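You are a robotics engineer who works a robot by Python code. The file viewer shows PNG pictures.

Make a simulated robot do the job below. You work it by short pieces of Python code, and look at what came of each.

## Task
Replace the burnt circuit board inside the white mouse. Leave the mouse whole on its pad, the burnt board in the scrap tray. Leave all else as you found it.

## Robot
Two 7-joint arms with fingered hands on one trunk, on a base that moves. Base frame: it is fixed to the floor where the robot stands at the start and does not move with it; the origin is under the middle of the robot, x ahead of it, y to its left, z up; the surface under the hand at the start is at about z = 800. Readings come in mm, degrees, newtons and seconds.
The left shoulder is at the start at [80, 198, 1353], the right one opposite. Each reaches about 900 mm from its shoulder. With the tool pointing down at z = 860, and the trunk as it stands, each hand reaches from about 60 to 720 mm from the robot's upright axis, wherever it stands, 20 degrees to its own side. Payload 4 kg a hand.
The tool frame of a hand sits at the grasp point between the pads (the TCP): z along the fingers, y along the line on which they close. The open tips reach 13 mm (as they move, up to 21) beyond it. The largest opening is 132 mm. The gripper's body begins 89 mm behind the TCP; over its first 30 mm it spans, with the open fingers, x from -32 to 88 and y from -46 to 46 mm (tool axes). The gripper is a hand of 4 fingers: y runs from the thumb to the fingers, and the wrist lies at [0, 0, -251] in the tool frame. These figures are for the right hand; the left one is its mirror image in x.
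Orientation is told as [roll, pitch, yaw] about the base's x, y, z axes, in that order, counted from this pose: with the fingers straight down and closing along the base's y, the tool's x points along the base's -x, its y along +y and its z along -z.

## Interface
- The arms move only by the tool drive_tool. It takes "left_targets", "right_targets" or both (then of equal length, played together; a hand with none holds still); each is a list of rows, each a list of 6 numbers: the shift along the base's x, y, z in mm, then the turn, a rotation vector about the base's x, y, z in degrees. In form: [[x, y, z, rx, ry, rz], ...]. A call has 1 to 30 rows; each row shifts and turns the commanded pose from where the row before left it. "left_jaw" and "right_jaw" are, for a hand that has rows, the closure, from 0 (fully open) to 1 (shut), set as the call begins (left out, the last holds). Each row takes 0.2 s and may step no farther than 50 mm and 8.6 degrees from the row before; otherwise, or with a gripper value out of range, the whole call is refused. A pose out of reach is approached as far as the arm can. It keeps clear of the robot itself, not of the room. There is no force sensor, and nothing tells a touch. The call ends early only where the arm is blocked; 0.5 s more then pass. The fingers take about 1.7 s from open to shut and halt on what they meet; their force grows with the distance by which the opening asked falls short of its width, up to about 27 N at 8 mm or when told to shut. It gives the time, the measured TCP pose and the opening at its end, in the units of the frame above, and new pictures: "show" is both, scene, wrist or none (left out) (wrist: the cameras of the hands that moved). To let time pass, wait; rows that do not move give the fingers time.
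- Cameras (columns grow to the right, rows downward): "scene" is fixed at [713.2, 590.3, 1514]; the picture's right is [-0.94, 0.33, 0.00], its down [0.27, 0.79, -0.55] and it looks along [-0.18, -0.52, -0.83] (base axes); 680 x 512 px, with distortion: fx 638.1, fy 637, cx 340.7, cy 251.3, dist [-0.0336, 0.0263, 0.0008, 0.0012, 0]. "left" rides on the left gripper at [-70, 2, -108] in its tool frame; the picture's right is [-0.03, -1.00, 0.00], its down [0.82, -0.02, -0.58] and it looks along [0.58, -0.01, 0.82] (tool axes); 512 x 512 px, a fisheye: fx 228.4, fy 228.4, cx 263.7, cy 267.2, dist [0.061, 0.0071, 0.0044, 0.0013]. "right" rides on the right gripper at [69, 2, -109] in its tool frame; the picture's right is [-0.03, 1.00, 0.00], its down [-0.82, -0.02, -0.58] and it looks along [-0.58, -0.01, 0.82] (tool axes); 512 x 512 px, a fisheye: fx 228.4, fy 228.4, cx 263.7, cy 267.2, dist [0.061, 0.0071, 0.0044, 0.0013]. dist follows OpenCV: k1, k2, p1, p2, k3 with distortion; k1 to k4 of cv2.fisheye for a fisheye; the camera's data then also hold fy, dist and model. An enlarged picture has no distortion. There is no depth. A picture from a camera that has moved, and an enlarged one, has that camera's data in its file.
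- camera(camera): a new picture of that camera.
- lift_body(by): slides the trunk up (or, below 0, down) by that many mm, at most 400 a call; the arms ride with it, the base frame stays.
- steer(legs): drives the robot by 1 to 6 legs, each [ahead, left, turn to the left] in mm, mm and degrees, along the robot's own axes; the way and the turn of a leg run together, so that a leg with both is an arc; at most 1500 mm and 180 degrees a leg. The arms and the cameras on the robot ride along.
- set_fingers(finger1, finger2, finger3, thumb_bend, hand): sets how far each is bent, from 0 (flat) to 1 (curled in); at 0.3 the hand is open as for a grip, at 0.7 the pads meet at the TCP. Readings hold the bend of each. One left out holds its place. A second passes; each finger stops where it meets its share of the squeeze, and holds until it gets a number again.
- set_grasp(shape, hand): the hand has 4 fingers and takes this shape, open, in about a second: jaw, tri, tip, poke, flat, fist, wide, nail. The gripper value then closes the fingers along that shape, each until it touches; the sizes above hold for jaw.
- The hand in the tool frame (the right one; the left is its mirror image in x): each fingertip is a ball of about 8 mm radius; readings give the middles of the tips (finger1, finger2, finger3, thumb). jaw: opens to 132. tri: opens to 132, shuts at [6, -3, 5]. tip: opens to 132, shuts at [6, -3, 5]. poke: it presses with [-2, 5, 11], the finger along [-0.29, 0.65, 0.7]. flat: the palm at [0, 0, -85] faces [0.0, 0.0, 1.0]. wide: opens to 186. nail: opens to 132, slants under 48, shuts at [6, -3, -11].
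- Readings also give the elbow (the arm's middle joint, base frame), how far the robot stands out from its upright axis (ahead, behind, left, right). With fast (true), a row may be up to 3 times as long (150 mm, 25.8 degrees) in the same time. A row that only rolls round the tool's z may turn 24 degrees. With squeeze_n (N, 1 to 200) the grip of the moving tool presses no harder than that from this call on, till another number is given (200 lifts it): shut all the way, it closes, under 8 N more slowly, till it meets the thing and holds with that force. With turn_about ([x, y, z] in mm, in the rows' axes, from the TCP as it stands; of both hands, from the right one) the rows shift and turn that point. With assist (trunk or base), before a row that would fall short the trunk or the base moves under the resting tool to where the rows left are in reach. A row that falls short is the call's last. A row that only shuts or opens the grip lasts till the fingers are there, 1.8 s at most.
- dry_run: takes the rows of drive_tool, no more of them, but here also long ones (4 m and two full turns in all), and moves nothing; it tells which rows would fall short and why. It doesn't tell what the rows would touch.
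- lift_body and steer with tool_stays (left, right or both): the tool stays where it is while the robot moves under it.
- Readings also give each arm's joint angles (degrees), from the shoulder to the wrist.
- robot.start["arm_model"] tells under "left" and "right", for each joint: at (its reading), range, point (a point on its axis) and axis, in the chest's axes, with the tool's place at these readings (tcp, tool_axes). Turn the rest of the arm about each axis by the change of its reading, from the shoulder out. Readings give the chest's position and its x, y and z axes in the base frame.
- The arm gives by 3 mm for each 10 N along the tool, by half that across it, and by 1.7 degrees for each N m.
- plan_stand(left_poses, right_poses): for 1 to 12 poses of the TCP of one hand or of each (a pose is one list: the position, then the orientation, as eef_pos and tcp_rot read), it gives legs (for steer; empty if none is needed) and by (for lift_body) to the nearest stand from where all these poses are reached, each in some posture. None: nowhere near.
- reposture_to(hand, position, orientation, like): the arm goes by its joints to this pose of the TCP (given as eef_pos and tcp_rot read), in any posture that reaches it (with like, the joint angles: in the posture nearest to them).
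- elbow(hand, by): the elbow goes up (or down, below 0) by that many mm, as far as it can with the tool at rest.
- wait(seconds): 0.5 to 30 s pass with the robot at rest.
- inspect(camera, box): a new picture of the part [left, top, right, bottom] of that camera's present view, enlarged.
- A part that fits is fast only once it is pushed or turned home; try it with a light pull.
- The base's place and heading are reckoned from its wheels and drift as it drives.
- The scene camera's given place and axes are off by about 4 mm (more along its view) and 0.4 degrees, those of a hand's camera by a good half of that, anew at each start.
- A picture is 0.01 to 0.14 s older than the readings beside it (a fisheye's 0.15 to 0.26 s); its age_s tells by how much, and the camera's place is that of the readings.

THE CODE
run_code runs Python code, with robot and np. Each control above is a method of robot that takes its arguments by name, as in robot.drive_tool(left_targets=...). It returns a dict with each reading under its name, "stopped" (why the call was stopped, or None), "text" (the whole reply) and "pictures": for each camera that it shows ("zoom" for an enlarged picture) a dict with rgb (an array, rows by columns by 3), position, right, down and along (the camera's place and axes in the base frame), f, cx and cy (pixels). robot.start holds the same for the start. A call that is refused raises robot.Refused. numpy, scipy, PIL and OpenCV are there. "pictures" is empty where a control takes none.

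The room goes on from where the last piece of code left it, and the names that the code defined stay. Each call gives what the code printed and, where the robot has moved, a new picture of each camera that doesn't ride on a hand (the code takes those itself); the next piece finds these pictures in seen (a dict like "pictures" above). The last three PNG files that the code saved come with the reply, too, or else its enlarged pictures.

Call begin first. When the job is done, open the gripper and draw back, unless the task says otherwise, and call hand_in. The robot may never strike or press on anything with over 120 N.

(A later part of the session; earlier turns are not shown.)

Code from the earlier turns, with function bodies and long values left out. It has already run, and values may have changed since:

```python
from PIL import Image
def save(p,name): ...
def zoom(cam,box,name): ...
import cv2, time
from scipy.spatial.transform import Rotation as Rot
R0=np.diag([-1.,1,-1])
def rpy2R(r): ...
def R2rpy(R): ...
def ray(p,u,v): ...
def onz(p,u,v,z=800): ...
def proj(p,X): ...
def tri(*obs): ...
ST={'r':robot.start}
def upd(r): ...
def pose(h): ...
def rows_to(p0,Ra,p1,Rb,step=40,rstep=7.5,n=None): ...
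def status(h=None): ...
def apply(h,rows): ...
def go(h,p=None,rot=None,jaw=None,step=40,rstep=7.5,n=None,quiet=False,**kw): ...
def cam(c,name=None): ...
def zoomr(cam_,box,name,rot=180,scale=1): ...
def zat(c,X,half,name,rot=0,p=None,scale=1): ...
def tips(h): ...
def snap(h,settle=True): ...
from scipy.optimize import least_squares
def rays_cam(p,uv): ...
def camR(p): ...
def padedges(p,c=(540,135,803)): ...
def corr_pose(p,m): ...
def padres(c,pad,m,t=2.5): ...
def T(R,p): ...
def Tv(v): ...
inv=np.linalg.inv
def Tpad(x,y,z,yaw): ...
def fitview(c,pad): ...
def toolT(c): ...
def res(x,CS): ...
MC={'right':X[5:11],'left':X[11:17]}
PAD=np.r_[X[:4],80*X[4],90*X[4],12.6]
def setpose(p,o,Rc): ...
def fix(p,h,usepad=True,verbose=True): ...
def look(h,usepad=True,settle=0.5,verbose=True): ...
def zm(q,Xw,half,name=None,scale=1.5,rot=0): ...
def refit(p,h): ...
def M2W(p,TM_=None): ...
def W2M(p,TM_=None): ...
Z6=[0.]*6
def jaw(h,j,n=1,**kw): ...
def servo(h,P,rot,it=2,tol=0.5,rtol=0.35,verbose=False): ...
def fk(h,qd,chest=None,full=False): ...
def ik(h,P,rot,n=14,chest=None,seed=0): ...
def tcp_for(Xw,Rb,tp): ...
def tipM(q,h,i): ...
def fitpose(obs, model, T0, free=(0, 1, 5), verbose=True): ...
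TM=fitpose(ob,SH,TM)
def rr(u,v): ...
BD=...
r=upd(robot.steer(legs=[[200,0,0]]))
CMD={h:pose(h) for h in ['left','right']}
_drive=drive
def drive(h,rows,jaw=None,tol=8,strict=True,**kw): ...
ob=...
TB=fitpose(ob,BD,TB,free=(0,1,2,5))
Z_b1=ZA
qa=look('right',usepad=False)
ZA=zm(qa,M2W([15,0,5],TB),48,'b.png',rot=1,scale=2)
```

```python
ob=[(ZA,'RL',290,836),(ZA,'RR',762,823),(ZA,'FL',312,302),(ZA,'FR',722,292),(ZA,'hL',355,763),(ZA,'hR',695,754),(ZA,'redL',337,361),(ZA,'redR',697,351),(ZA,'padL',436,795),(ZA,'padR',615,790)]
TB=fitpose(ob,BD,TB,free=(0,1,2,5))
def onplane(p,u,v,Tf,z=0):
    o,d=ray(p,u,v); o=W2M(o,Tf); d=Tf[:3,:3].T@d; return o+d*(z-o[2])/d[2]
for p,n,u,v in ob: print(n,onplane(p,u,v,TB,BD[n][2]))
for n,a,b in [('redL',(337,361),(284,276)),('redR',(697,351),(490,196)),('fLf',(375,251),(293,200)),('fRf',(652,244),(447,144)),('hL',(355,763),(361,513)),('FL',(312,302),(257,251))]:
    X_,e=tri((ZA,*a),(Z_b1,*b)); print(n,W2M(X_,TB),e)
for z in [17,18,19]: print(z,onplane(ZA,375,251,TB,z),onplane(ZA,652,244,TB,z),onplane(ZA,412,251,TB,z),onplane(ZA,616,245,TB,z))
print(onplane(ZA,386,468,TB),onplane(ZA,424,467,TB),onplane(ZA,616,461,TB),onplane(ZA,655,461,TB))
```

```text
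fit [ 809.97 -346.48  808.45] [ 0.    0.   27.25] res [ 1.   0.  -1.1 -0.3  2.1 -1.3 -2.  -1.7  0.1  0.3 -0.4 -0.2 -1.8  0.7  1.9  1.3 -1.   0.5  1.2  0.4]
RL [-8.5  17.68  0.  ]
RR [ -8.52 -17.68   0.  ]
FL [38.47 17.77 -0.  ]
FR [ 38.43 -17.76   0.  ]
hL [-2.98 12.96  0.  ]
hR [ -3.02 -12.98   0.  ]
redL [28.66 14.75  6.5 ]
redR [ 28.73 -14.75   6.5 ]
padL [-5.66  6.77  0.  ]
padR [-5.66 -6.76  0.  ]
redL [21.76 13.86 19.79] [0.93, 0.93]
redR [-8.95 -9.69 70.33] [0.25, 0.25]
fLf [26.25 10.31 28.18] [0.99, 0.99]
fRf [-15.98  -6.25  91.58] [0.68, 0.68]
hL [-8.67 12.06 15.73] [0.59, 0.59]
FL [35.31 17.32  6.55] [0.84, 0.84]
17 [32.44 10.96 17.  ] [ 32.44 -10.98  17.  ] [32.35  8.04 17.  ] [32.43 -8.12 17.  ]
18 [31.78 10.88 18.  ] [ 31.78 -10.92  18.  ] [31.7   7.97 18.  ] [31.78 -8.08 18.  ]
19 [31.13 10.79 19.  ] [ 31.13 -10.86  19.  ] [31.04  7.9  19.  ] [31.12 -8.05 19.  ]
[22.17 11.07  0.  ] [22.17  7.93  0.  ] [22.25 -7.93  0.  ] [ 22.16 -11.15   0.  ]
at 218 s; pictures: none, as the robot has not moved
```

```python
BD.update({'FL':[38.45,17.7,0],'FR':[38.45,-17.7,0],'RL':[-8.5,17.7,0],'RR':[-8.5,-17.7,0],'redL':[28.7,14.75,6.5],'redR':[28.7,-14.75,6.5],'padL':[-5.66,6.77,0],'padR':[-5.66,-6.77,0],'hL':[-3,12.97,0],'hR':[-3,-12.97,0]})
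def projN(p,Xs):
    c=(np.asarray(Xs,float)-p['position'])@np.c_[p['right'],p['down'],p['along']]
    return np.c_[p['cx']+p['f']*c[:,0]/c[:,2],p['cy']+p.get('fy',p['f'])*c[:,1]/c[:,2]]
PPM=12
def rect(p,Tf,c,hu,hv,ppm=PPM):
    us=c[0]-np.arange(-int(hu*ppm),int(hu*ppm)+1)/ppm; vs=c[1]-np.arange(-int(hv*ppm),int(hv*ppm)+1)/ppm
    U,V=np.meshgrid(us,vs,indexing='ij'); Xs=np.c_[U.ravel(),V.ravel(),np.full(U.size,c[2])]@Tf[:3,:3].T+Tf[:3,3]
    uv=projN(p,Xs).astype(np.float32)
    return cv2.remap(p['rgb'],uv[:,0].reshape(U.shape),uv[:,1].reshape(U.shape),cv2.INTER_LINEAR)
def mktemp(p,Tf,specs): return [(np.array(c,float),hu,hv,rect(p,Tf,c,hu,hv)) for c,hu,hv in specs]
def track(p,T0,temps,free=(0,1,2,5),srch=(4,1.2,0.7),thr=0.75,verbose=True,prior=None):
    M=T0.copy()
    for it,sr in enumerate(srch):
        obs=[];model={};sc=[]
        for i,(c,hu,hv,tp) in enumerate(temps):
            im=rect(p,M,c,hu+sr,hv+sr); R_=cv2.matchTemplate(im,tp,cv2.TM_CCOEFF_NORMED)
            _,mx,_,(j,k)=cv2.minMaxLoc(R_); sc.append(round(mx,2))
            if mx<thr or j in (0,R_.shape[1]-1) or k in (0,R_.shape[0]-1): continue
            sp=lambda a,b,c_:0.5*(a-c_)/(a-2*b+c_)
            dj=j+sp(*R_[k,j-1:j+2])-(R_.shape[1]-1)/2; dk=k+sp(*R_[k-1:k+2,j])-(R_.shape[0]-1)/2
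            uv=projN(p,[M2W(c+[-dk/PPM,-dj/PPM,0],M)])[0]; obs.append(uv); model[i]=c
        if len(obs)<2: print('track: too few',sc); return None
        Xm=np.array(list(model.values())); obs=np.array(obs); fr=list(free) if it>0 else [0,1,5]
        def mk(x):
            v=np.zeros(6);v[fr]=x; return M@Tv(v)
        def f(x):
            N=mk(x); r=(projN(p,Xm@N[:3,:3].T+N[:3,3])-obs).ravel()
            if prior is not None:
                D=inv(T0)@N; r=np.r_[r,np.r_[D[:3,3],Rot.from_matrix(D[:3,:3]).as_rotvec(degrees=True)]/np.array(prior)*0.7]
            return r
        s=least_squares(f,np.zeros(len(fr)),loss='soft_l1',f_scale=1.0); M=mk(s.x)
    if verbose: print('track n',len(obs),'rms',np.sqrt(np.mean(s.fun[:2*len(obs)]**2)).round(2),'sc',sc,'->',M[:3,3],Rot.from_matrix(M[:3,:3]).as_euler('xyz',degrees=True))
    return M
BT=mktemp(ZA,TB,[((-5.9,0,0),1.8,9.5),((-6,7.5,0),1.7,3),((-6,-7.5,0),1.7,3),((16.5,13,0),2.3,3),((11.5,7.5,0),3,2.5),((16,8,0),2.5,2.2),((15.5,1.8,0),3,2),((16,-2.2,0),2.5,1.8),((16.2,-7,0),2.3,3),((33,0,0),2.5,4.5),((28.7,14.75,6.5),1.8,2.3),((28.7,-14.75,6.5),1.8,2.3),((8,-7,0),2.5,1.6)])
Image.fromarray(rect(ZA,TB,(15,0,0),27,22)).save('a.png')
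track(ZA,TB@Tv([1,-1.5,1,0,0,2]),BT); track(Z_b1,TB,BT)
def showtool(q,Tf,label='tool in obj'):
    D=inv(Tf)@q['Tt']; print(label,D[:3,3],R2rpy(D[:3,:3])); return D
go('right',M2W([9,0,36],TB),[0,0,27.25],step=10)
qa=look('right',usepad=False); Z=zm(qa,M2W([15,0,5],TB),58,'b.png',rot=1,scale=2); TB=track(Z,TB,BT); showtool(Z,TB);
```

```text
track n 13 rms 0.02 sc [1.0, 1.0, 1.0, 1.0, 1.0, 1.0, 1.0, 1.0, 1.0, 1.0, 1.0, 1.0, 1.0] -> [ 809.97 -346.48  808.46] [ 0.    0.   27.26]
track n 13 rms 0.13 sc [1.0, 1.0, 1.0, 0.99, 0.98, 0.97, 0.97, 0.98, 0.98, 0.97, 0.99, 0.99, 0.98] -> [ 811.58 -345.39  809.06] [ 0.   0.  27.2]
right pos [ 817.2 -340.2  845.6] rot [ 0.  0. 27.] w 44.8 | cmd [ 817.97 -342.35  844.45] [ 0.    0.   27.25] t 219.5
right tcp seen [ 817.27 -341.85  845.97] [ 0.04  0.06 27.14]
track n 13 rms 0.27 sc [1.0, 1.0, 1.0, 0.99, 0.99, 0.99, 0.99, 0.98, 0.97, 0.97, 0.97, 0.98, 0.96] -> [ 808.96 -346.26  808.54] [ 0.   0.  27.3]
tool in obj [ 9.41  0.11 37.43] [ 0.04  0.06 -0.16]
at 220 s; pictures: scene, a.png, b.png
```

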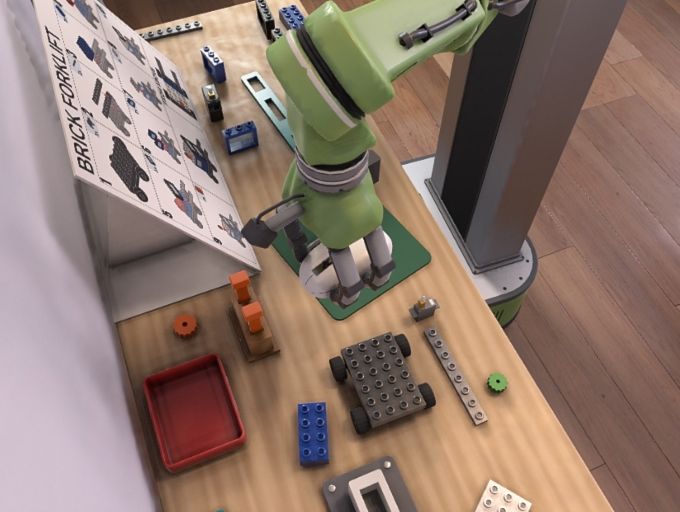

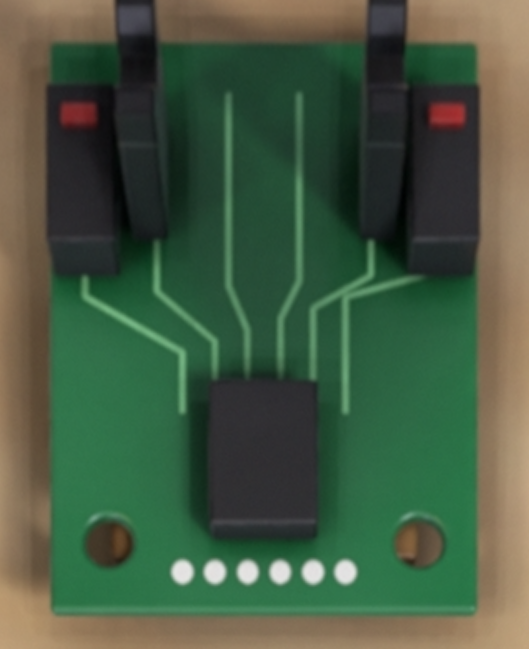

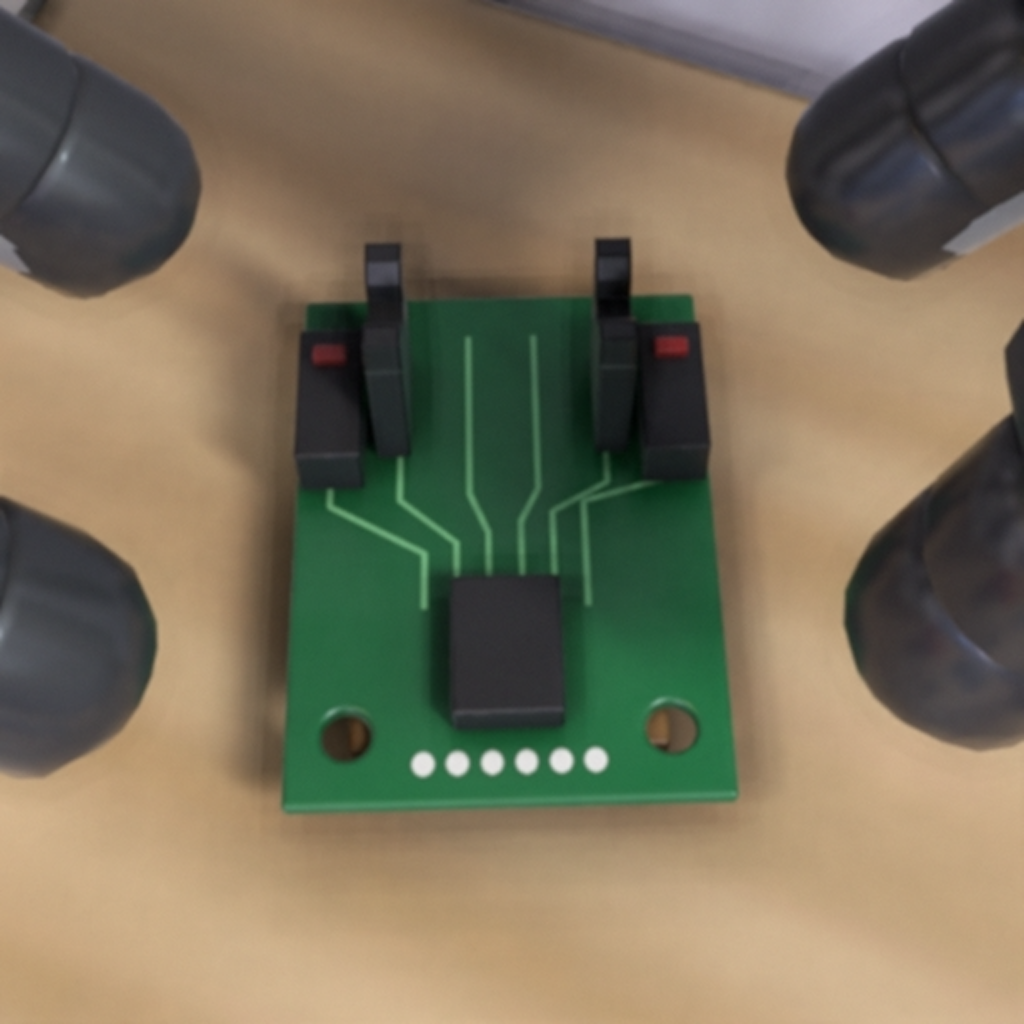

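```python
def drawtips(Z,h,name):
    im=Z['rgb'].copy()
    for t in ST['r'][h+'_fingertips']:
        X_=(Z['Tt']@np.r_[t,1])[:3]; uv=projN(Z,[X_])[0]; r_=8*Z['f']/((X_-Z['position'])@Z['along'])
        cv2.circle(im,(int(uv[0]),int(uv[1])),int(r_),(255,255,0),1); cv2.circle(im,(int(uv[0]),int(uv[1])),2,(255,0,0),-1)
    Image.fromarray(im).save(name)
def servoB(Dgoal,it=2,tol=0.35,half=62):
    global TB,Z
    for i in range(it+1):
        q=look('right',usepad=False,verbose=False); Z=zm(q,M2W([15,0,5],TB),half,None,rot=1,scale=2); M=track(Z,TB,BT,verbose=False)
        if M is None: raise RuntimeError('lost')
        TB=M; D=showtool(Z,TB); G=TB@Dgoal; e=G[:3,3]-Z['Tt'][:3,3]; dR=G[:3,:3]@Z['Tt'][:3,:3].T
        if (np.linalg.norm(e)<tol and Rot.from_matrix(dR).magnitude()<0.007) or i==it: break
        go('right',CMD['right'][0]+e,dR@CMD['right'][1],quiet=True,step=6)
servoB(T(R0,[9,0,26]),it=1)
servoB(T(R0,[9,0,20.2]),it=2)
drawtips(Z,'right','a.png')
```

```text
tool in obj [ 9.32  0.15 37.64] [ 0.04  0.05 -0.16]
tool in obj [ 8.41 -0.84 24.82] [-0.05 -0.   -0.15]
tool in obj [ 8.37 -0.85 24.87] [-0.06  0.   -0.12]
tool in obj [ 8.74 -0.09 20.18] [0.03 0.06 0.37]
at 223 s; pictures: scene, a.png
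```

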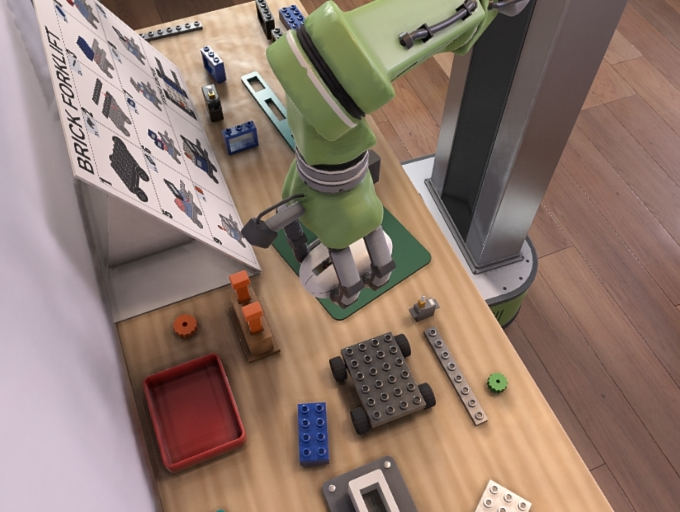

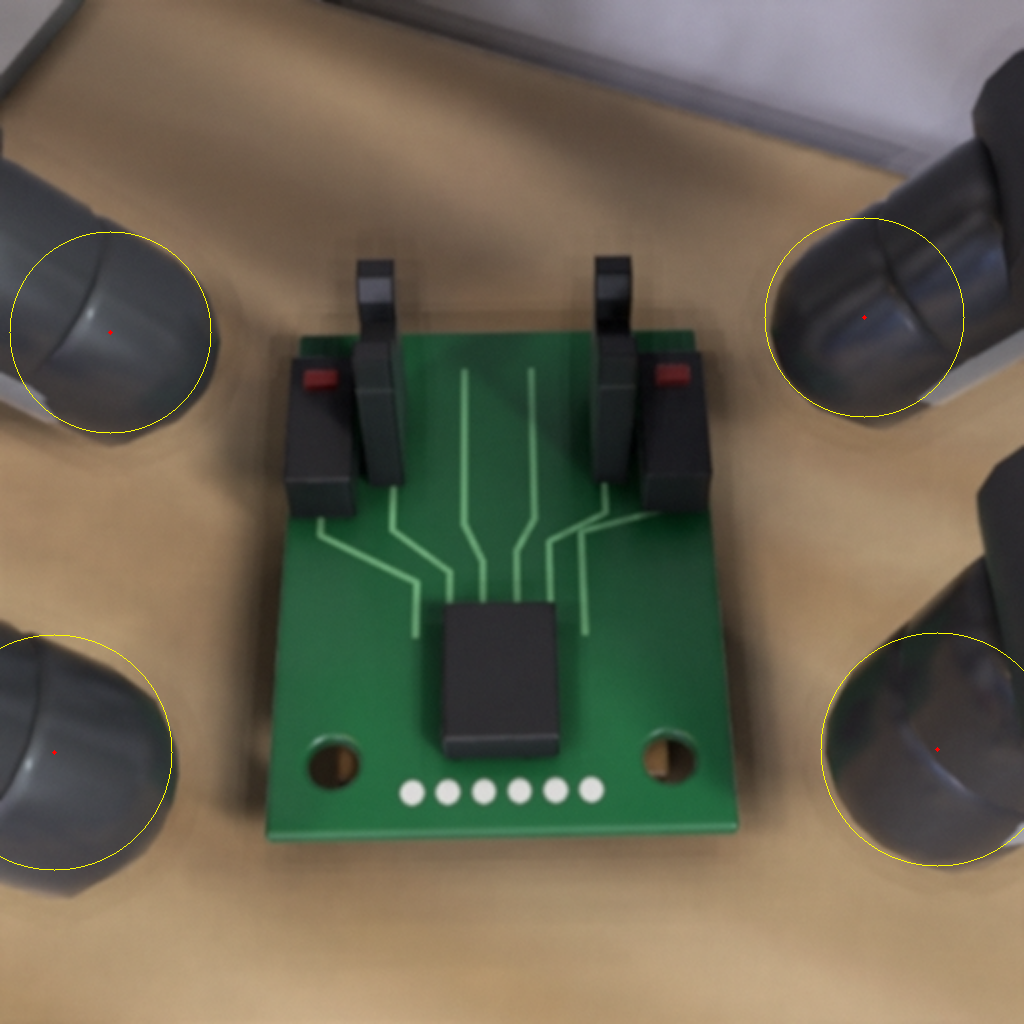

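```python
drive('right',[Z6],squeeze_n=14)
def fing(h,wait=0.5,**kw):
    r=upd(robot.set_fingers(hand=h,**kw))
    if wait: r=upd(robot.wait(seconds=wait))
    print('tips',r[h+'_fingertips'],'bend',r[h+'_bend']); return r
fing('right',finger2=0.61,finger3=0.61)
fing('right',finger2=0.75,finger3=0.75,wait=1)
def lookB(name=None,free=(0,1,2,3,4,5),T0=None,usepad=False,half=62):
    q=look('right',usepad=usepad,verbose=False); 
    if callable(T0): T0=T0(q)
    Z=zm(q,M2W([15,0,5],T0),half,name,rot=1,scale=2); M=track(Z,T0,BT,free=free,prior=[3,3,3,3,3,3]); return Z,M
Z,M=lookB('a.png',T0=TB); D=showtool(Z,M)
go('right',CMD['right'][0]+[0,0,12],n=4)
Z,M=lookB('b.png',T0=lambda q:q['Tt']@inv(D)); D=showtool(Z,M); print(ST['r']['right_fingertips'])
```

```text
tips [[17.3, 30.3, 5.3], [-17.6, 23.4, 5.7], [-18.2, -23.1, 5.2], [18.4, -29.6, 5.7]] bend [0.57, 0.61, 0.61, 0.56]
tips [[17.3, 30.3, 5.3], [-17.5, 16.8, 4.2], [-17.6, -16.7, 4.6], [18.4, -29.6, 5.7]] bend [0.57, 0.65, 0.65, 0.56]
track n 11 rms 0.13 sc [1.0, 1.0, 1.0, 0.97, 0.99, 0.97, 0.99, 0.99, 0.94, 0.98, 0.45, 0.47, 0.99] -> [ 808.53 -345.57  807.96] [ 0.36 -0.5  27.66]
tool in obj [ 8.8  -0.02 20.13] [-0.33  0.56 -0.1 ]
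right pos [ 818.4 -342.9  840.8] rot [-0.1  0.  27.6] w 45.2 | cmd [ 817.93 -341.6   840.14] [ 0.02 -0.05 27.53] t 228.5
track n 11 rms 0.16 sc [1.0, 1.0, 1.0, 0.97, 0.99, 0.97, 0.99, 0.99, 0.94, 0.97, 0.42, 0.52, 0.98] -> [ 809.39 -345.71  820.31] [ 0.39 -0.54 27.74]
tool in obj [ 8.81 -0.01 20.18] [-0.39  0.68 -0.09]
[[17.3, 30.3, 5.3], [-17.5, 16.8, 4.2], [-17.6, -16.7, 4.6], [18.4, -29.6, 5.7]]
at 229 s; pictures: scene, a.png, b.png
```

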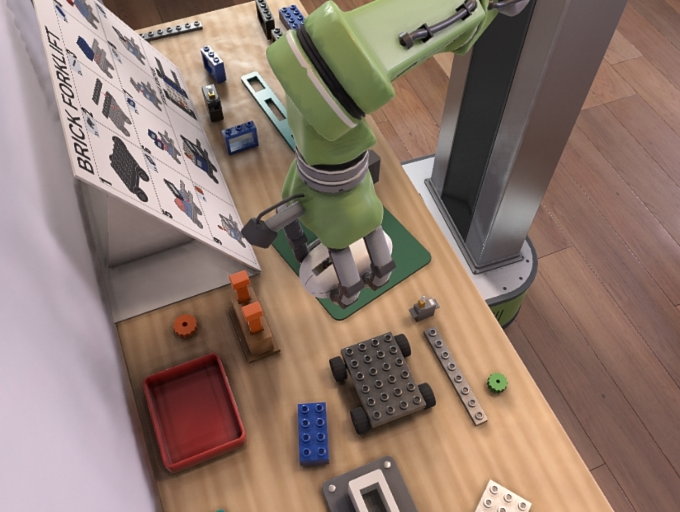

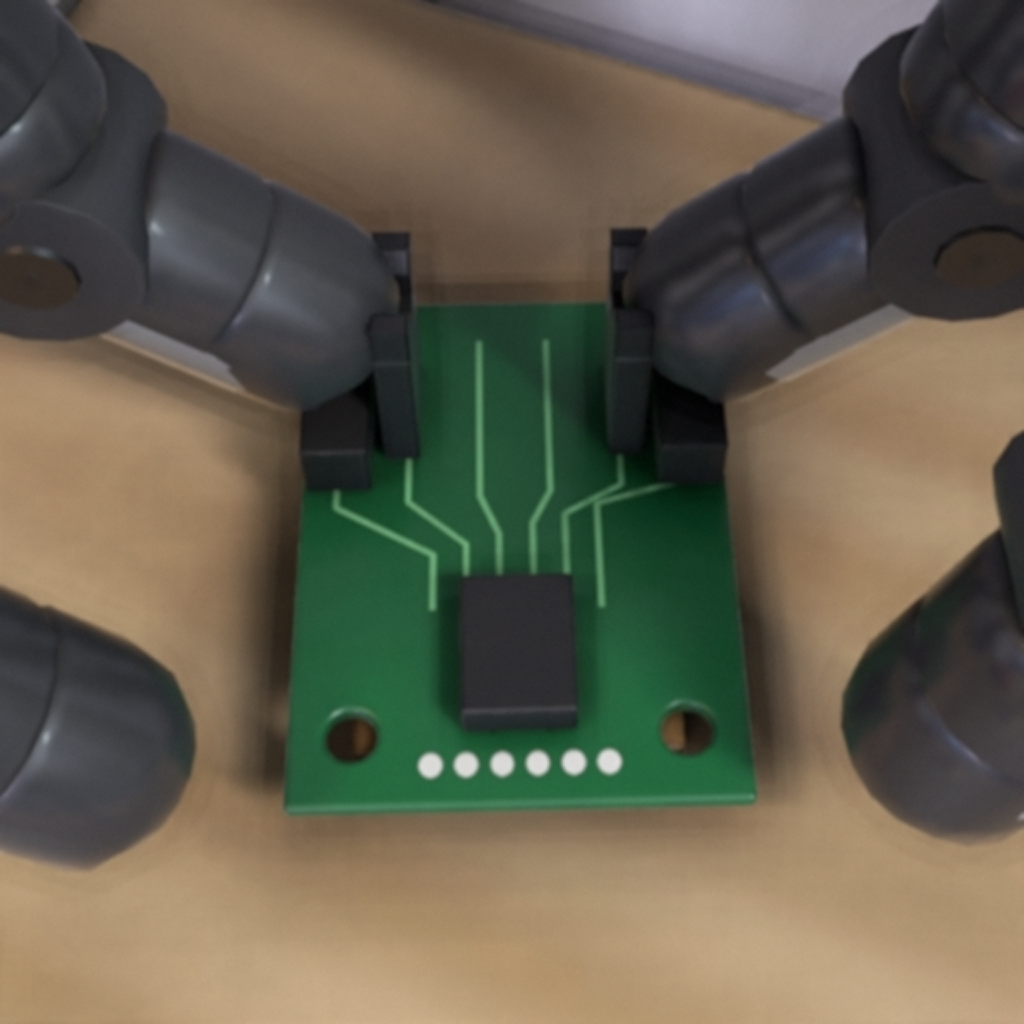

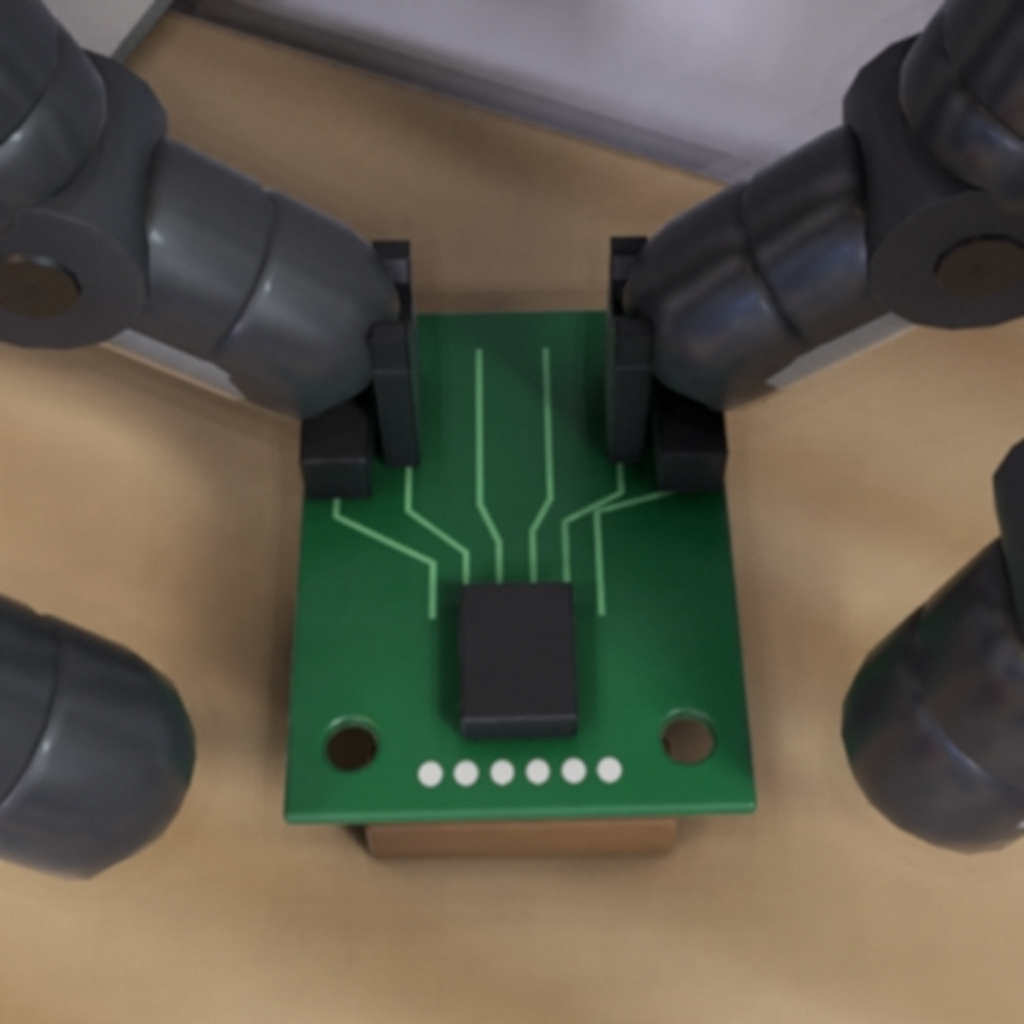

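```python
go('right',CMD['right'][0]+[-10,-8,45],step=15)
go('right',[690,-380,930],[0,0,18],step=25)
r=upd(robot.steer(legs=[[-130,0,0],[0,345,0]])); CMD={h:pose(h) for h in ['left','right']}; status(); print(r['robot x, y, heading'],r['stopped'])
Z,M=lookB('b.png',T0=lambda q:q['Tt']@inv(D)); D=showtool(Z,M)
```

```text
right pos [ 807.7 -350.1  885.8] rot [ 0.  -0.3 27.6] w 45.2 | cmd [ 807.93 -349.6   885.14] [ 0.02 -0.05 27.53] t 230.3
right pos [ 687.  -382.6  931.7] rot [ 0.1 -0.1 17.9] w 45.2 | cmd [ 690. -380.  930.] [ 0.  0. 18.] t 231.9
left pos [483.4 595.5 948.3] rot [ 0.  -0.1 17.3] w 48.1 | cmd [483.4 595.5 948.3] [-0.  -0.1 17.3] t 235.7
right pos [561.8 -39.1 931.4] rot [ 0.   0.  17.4] w 45.2 | cmd [561.8 -39.1 931.4] [ 0.   0.  17.4] t 235.7
[96.4, 167.3, -1.0] None
track n 11 rms 0.73 sc [0.95, 1.0, 0.99, 0.96, 0.92, 0.86, 0.89, 0.95, 0.97, 0.95, 0.27, 0.28, 0.94] -> [554.3  -41.49 910.1 ] [ 0.2  -1.28 17.49]
tool in obj [ 8.86 -0.1  20.38] [-0.08  1.34 -0.1 ]
at 236 s; pictures: scene, b.png
```

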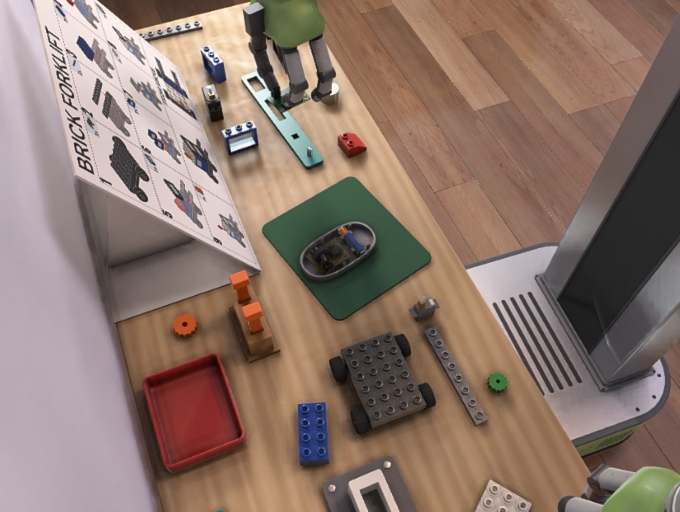

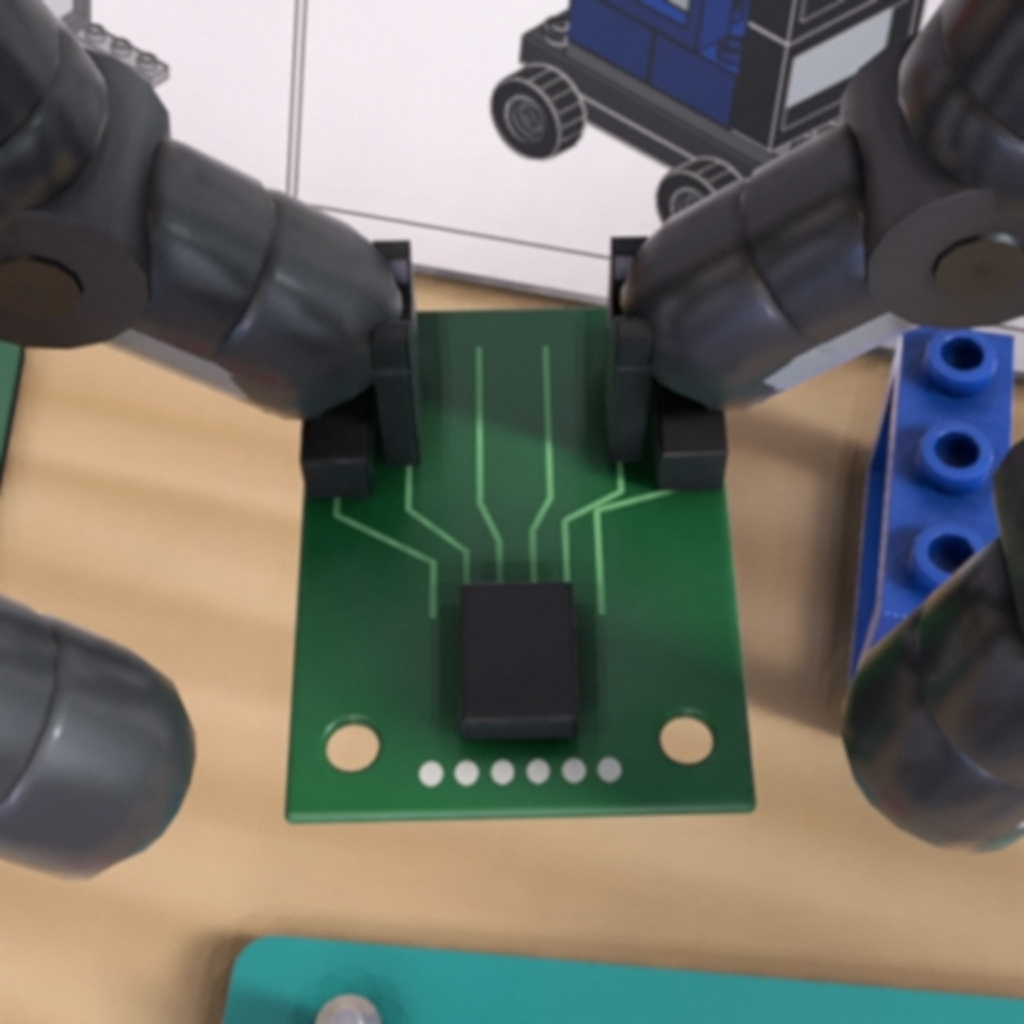

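```python
def register(views):
    global PAD,TM
    ests=[]
    for p,h in views:
        q=setpose(p,*corr_pose(p,MC[h])); q['E']=padedges(q,(PAD[0]-8,PAD[1]-4,801)); q['D']=rays_cam(q,q['E'])
        s=least_squares(lambda x:padres(q,np.r_[x,PAD[4:]],np.zeros(6)),PAD[:4],loss='cauchy',f_scale=0.5); print(h,len(q['E']),s.x,np.median(np.abs(s.fun)).round(2)); ests.append(s.x)
    new=np.mean(ests,0); new[2]=PAD[2]; dT=Tpad(*new)@inv(Tpad(*PAD[:4])); PAD=np.r_[new,PAD[4:]]; TM=dT@TM; print('PAD',PAD,'TM',TM[:3,3]); return dT
views=[]
for P_,rot in [([545,110,905],[0,0,17]),([555,140,890],[0,10,35]),([540,120,880],[0,-10,5]),([560,110,870],[0,0,17])]:
    go('right',P_,rot,step=25); upd(robot.wait(seconds=0.5)); views.append((cam('right'),'right'))
register(views); save(views[-1][0],'a.png')
```

```text
right pos [546.  110.6 906.8] rot [ 0.3  0.  16.9] w 45.2 | cmd [545. 110. 905.] [ 0.  0. 17.] t 238.2
right pos [554.9 140.9 890.3] rot [ 0.1 10.1 35.2] w 45.2 | cmd [555. 140. 890.] [ 0. 10. 35.] t 239.8
right pos [538.8 118.8 879.9] rot [  0.1 -10.2   5.1] w 45.2 | cmd [540. 120. 880.] [ -0. -10.   5.] t 241.7
right pos [558.7 109.6 871.2] rot [ 0.  0. 17.] w 45.2 | cmd [560. 110. 870.] [ 0.  0. 17.] t 243.3
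right 132 [549.79 137.86 798.92  17.08] 0.07
right 125 [550.32 138.8  798.4   17.04] 0.09
right 156 [549.68 136.64 799.49  17.05] 0.1
right 159 [550.46 138.46 798.2   17.1 ] 0.07
PAD [550.06 137.94 798.28  17.07  79.64  89.59  12.6 ] TM [565.42 151.82 813.  ]
at 244 s; pictures: scene, a.png
```

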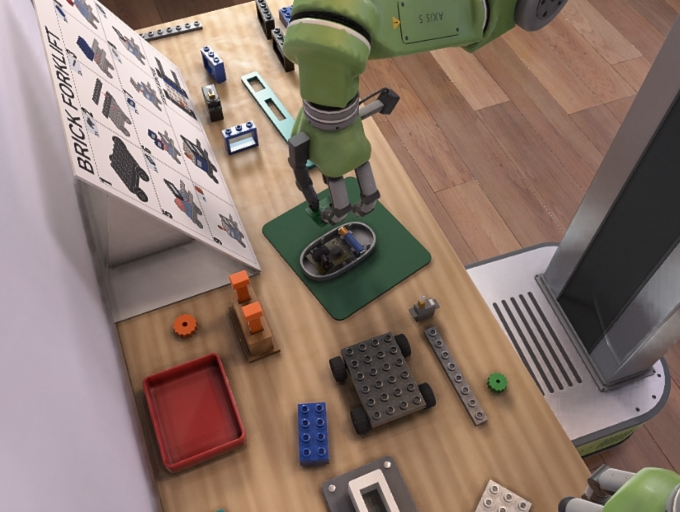

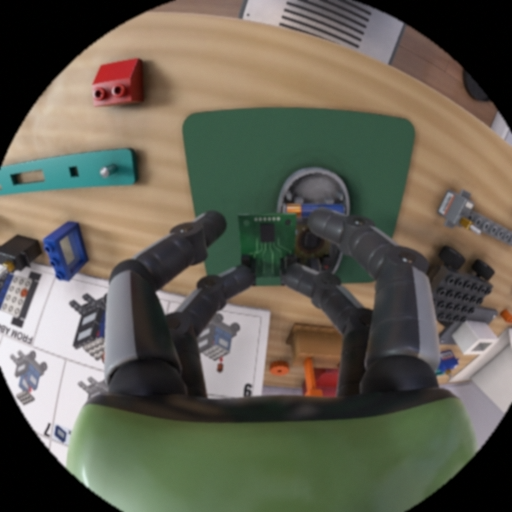

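```python
yawM=Rot.from_matrix(TM[:3,:3]).as_euler('xyz',degrees=True)[2]; print(yawM)
TN=Tpad(*M2W([-10,-72,0])[:2],803.4,yawM)
DN=D.copy()
go('right',M2W([9,0,60],TN),[0,0,yawM],step=20)
go('right',M2W([9,0,28],TN),[0,0,yawM],step=12)
for dz in [0,-4,-2,-1.5,-1.0]:
    if dz: go('right',CMD['right'][0]+[0,0,dz],n=2,quiet=True)
    Z,M=lookB('a.png',T0=lambda q:q['Tt']@inv(DN),usepad=True); showtool(Z,M); print('   cmd',CMD['right'][0],'seen',Z['Tt'][:3,3])
```

```text
17.55799167093644
right pos [584.3  83.9 863.8] rot [-0.1  0.1 17.5] w 45.2 | cmd [586.19  82.88 863.4 ] [ 0.    0.   17.56] t 244.7
right pos [585.2  81.5 831.3] rot [ 0.2  0.1 17.5] w 45.2 | cmd [586.19  82.88 831.4 ] [ 0.    0.   17.56] t 245.8
track n 11 rms 0.69 sc [0.96, 1.0, 1.0, 0.96, 0.91, 0.87, 0.88, 0.95, 0.97, 0.95, 0.57, 0.42, 0.95] -> [578.15  80.97 810.54] [ 0.1  -1.94 17.51]
tool in obj [ 8.83 -0.07 20.97] [-0.18  2.   -0.11]
   cmd [586.19  82.88 831.4 ] seen [585.92  83.31 831.79]
track n 11 rms 0.65 sc [0.96, 1.0, 1.0, 0.96, 0.91, 0.86, 0.86, 0.95, 0.97, 0.95, 0.54, 0.37, 0.95] -> [577.49  81.08 806.69] [ 0.15 -1.88 17.53]
tool in obj [ 8.83 -0.04 20.94] [-0.25  1.96 -0.12]
   cmd [586.19  82.88 827.4 ] seen [585.27  83.44 827.91]
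track n 11 rms 0.72 sc [0.96, 1.0, 0.99, 0.97, 0.92, 0.86, 0.86, 0.96, 0.96, 0.96, 0.52, 0.3, 0.95] -> [577.74  81.15 804.3 ] [ 0.04 -1.2  17.45]
tool in obj [ 8.75 -0.09 20.72] [-0.11  1.24 -0.06]
   cmd [586.19  82.88 825.4 ] seen [585.7   83.54 825.2 ]
track n 11 rms 0.78 sc [0.96, 1.0, 0.99, 0.96, 0.93, 0.86, 0.86, 0.96, 0.96, 0.96, 0.51, 0.32, 0.95] -> [577.26  81.14 803.94] [-0.61 -0.15 17.51]
tool in obj [ 8.63 -0.2  19.88] [ 0.52  0.18 -0.11]
   cmd [586.19  82.88 823.9 ] seen [585.44  83.73 823.84]
track n 11 rms 0.8 sc [0.96, 1.0, 0.99, 0.96, 0.93, 0.85, 0.86, 0.96, 0.96, 0.96, 0.55, 0.3, 0.94] -> [577.33  80.59 803.98] [-0.51 -0.16 17.51]
tool in obj [ 8.64 -0.28 19.57] [ 0.42  0.02 -0.1 ]
   cmd [586.19  82.88 822.9 ] seen [585.55  83.08 823.58]
at 251 s; pictures: scene, a.png
```

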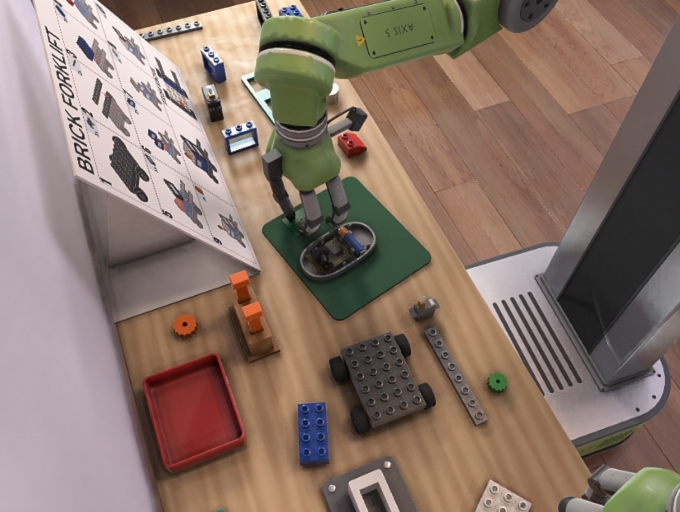

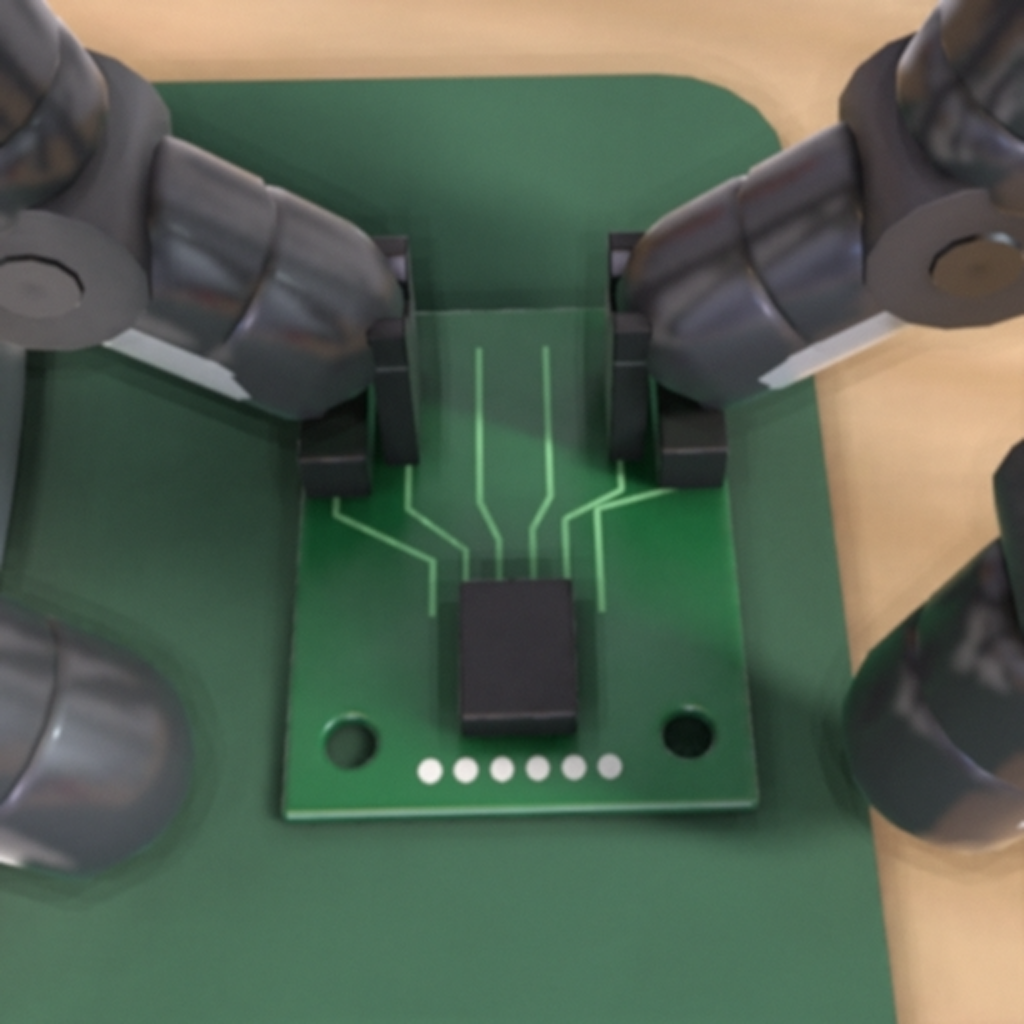

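```python
go('right',CMD['right'][0]+[0,0,0.8],n=1,quiet=True)
fing('right',finger2=0.57,finger3=0.57)
go('right',CMD['right'][0]+[0,0,22],step=8)
q=look('right'); Z=zm(q,M2W([15,0,5],TN),58,None,rot=1,scale=2); TN=track(Z,M,BT)
go('right',M2W([5,-20,65]),[0,0,yawM],step=20)
go('right',M2W([12,0,55]),[0,0,yawM],step=20)
q=look('right'); ZO=zm(q,M2W([15,0,0]),55,'a.png',rot=1,scale=2)
go('right',M2W([27,-18,55]),[0,0,yawM+90],step=20)
q=look('right'); ZO2=zm(q,M2W([20,0,5]),50,'b.png',rot=1,scale=2); Z=zm(q,M2W([15,0,5],TN),50,'c.png',rot=1,scale=2); track(Z,TN,BT); print(ST['r']['right_joint angles'])
```

```text
tips [[17.3, 30.3, 5.3], [-19.0, 30.8, 4.8], [-18.2, -31.0, 4.2], [18.4, -29.6, 5.7]] bend [0.57, 0.56, 0.56, 0.56]
right pos [584.8  82.4 844.9] rot [ 0.2 -0.1 17.5] w 45.2 | cmd [586.19  82.88 845.7 ] [ 0.    0.   17.56] t 253.8
padfit n 214 m [ 2.44  0.71 -0.57  0.01 -0.17 -0.17] sd 0.1
right tcp seen [585.91  83.56 845.12] [-0.05  0.01 17.44]
track n 13 rms 0.52 sc [1.0, 1.0, 1.0, 0.96, 0.93, 0.92, 0.94, 0.99, 0.99, 0.94, 0.97, 0.99, 0.99] -> [577.5   80.67 803.88] [-0.51 -0.16 17.52]
right pos [575.6 132.8 879.1] rot [ 0.1 -0.1 17.5] w 45.2 | cmd [576.22 134.26 878.  ] [ 0.    0.   17.56] t 255.6
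right pos [577.1 154.  867.9] rot [ 0.2  0.  17.5] w 45.2 | cmd [576.86 155.44 868.  ] [ 0.    0.   17.56] t 256.6
padfit n 186 m [ 1.26 -0.98 -0.58 -0.31  0.08  0.06] sd 0.16
right tcp seen [576.8  154.64 867.21] [ 0.36 -0.29 17.44]
right pos [596.4 142.6 869.2] rot [  0.2   0.  107.6] w 45.2 | cmd [596.59 142.81 868.  ] [  0.     0.   107.56] t 260.0
padfit n 178 m [-0.78  0.68  0.86  0.18 -0.15 -0.07] sd 0.11
right tcp seen [595.88 142.84 867.99] [  0.23   0.19 107.29]
track n 13 rms 0.71 sc [0.99, 0.99, 1.0, 0.92, 0.93, 0.97, 0.98, 0.99, 0.98, 0.94, 0.9, 0.96, 0.98] -> [577.16  80.65 803.74] [-0.51 -0.16 17.56]
[-23.3, 7.5, 29.2, 67.8, 131.5, 132.3, -43.6]
at 261 s; pictures: scene, a.png, b.png, c.png
```

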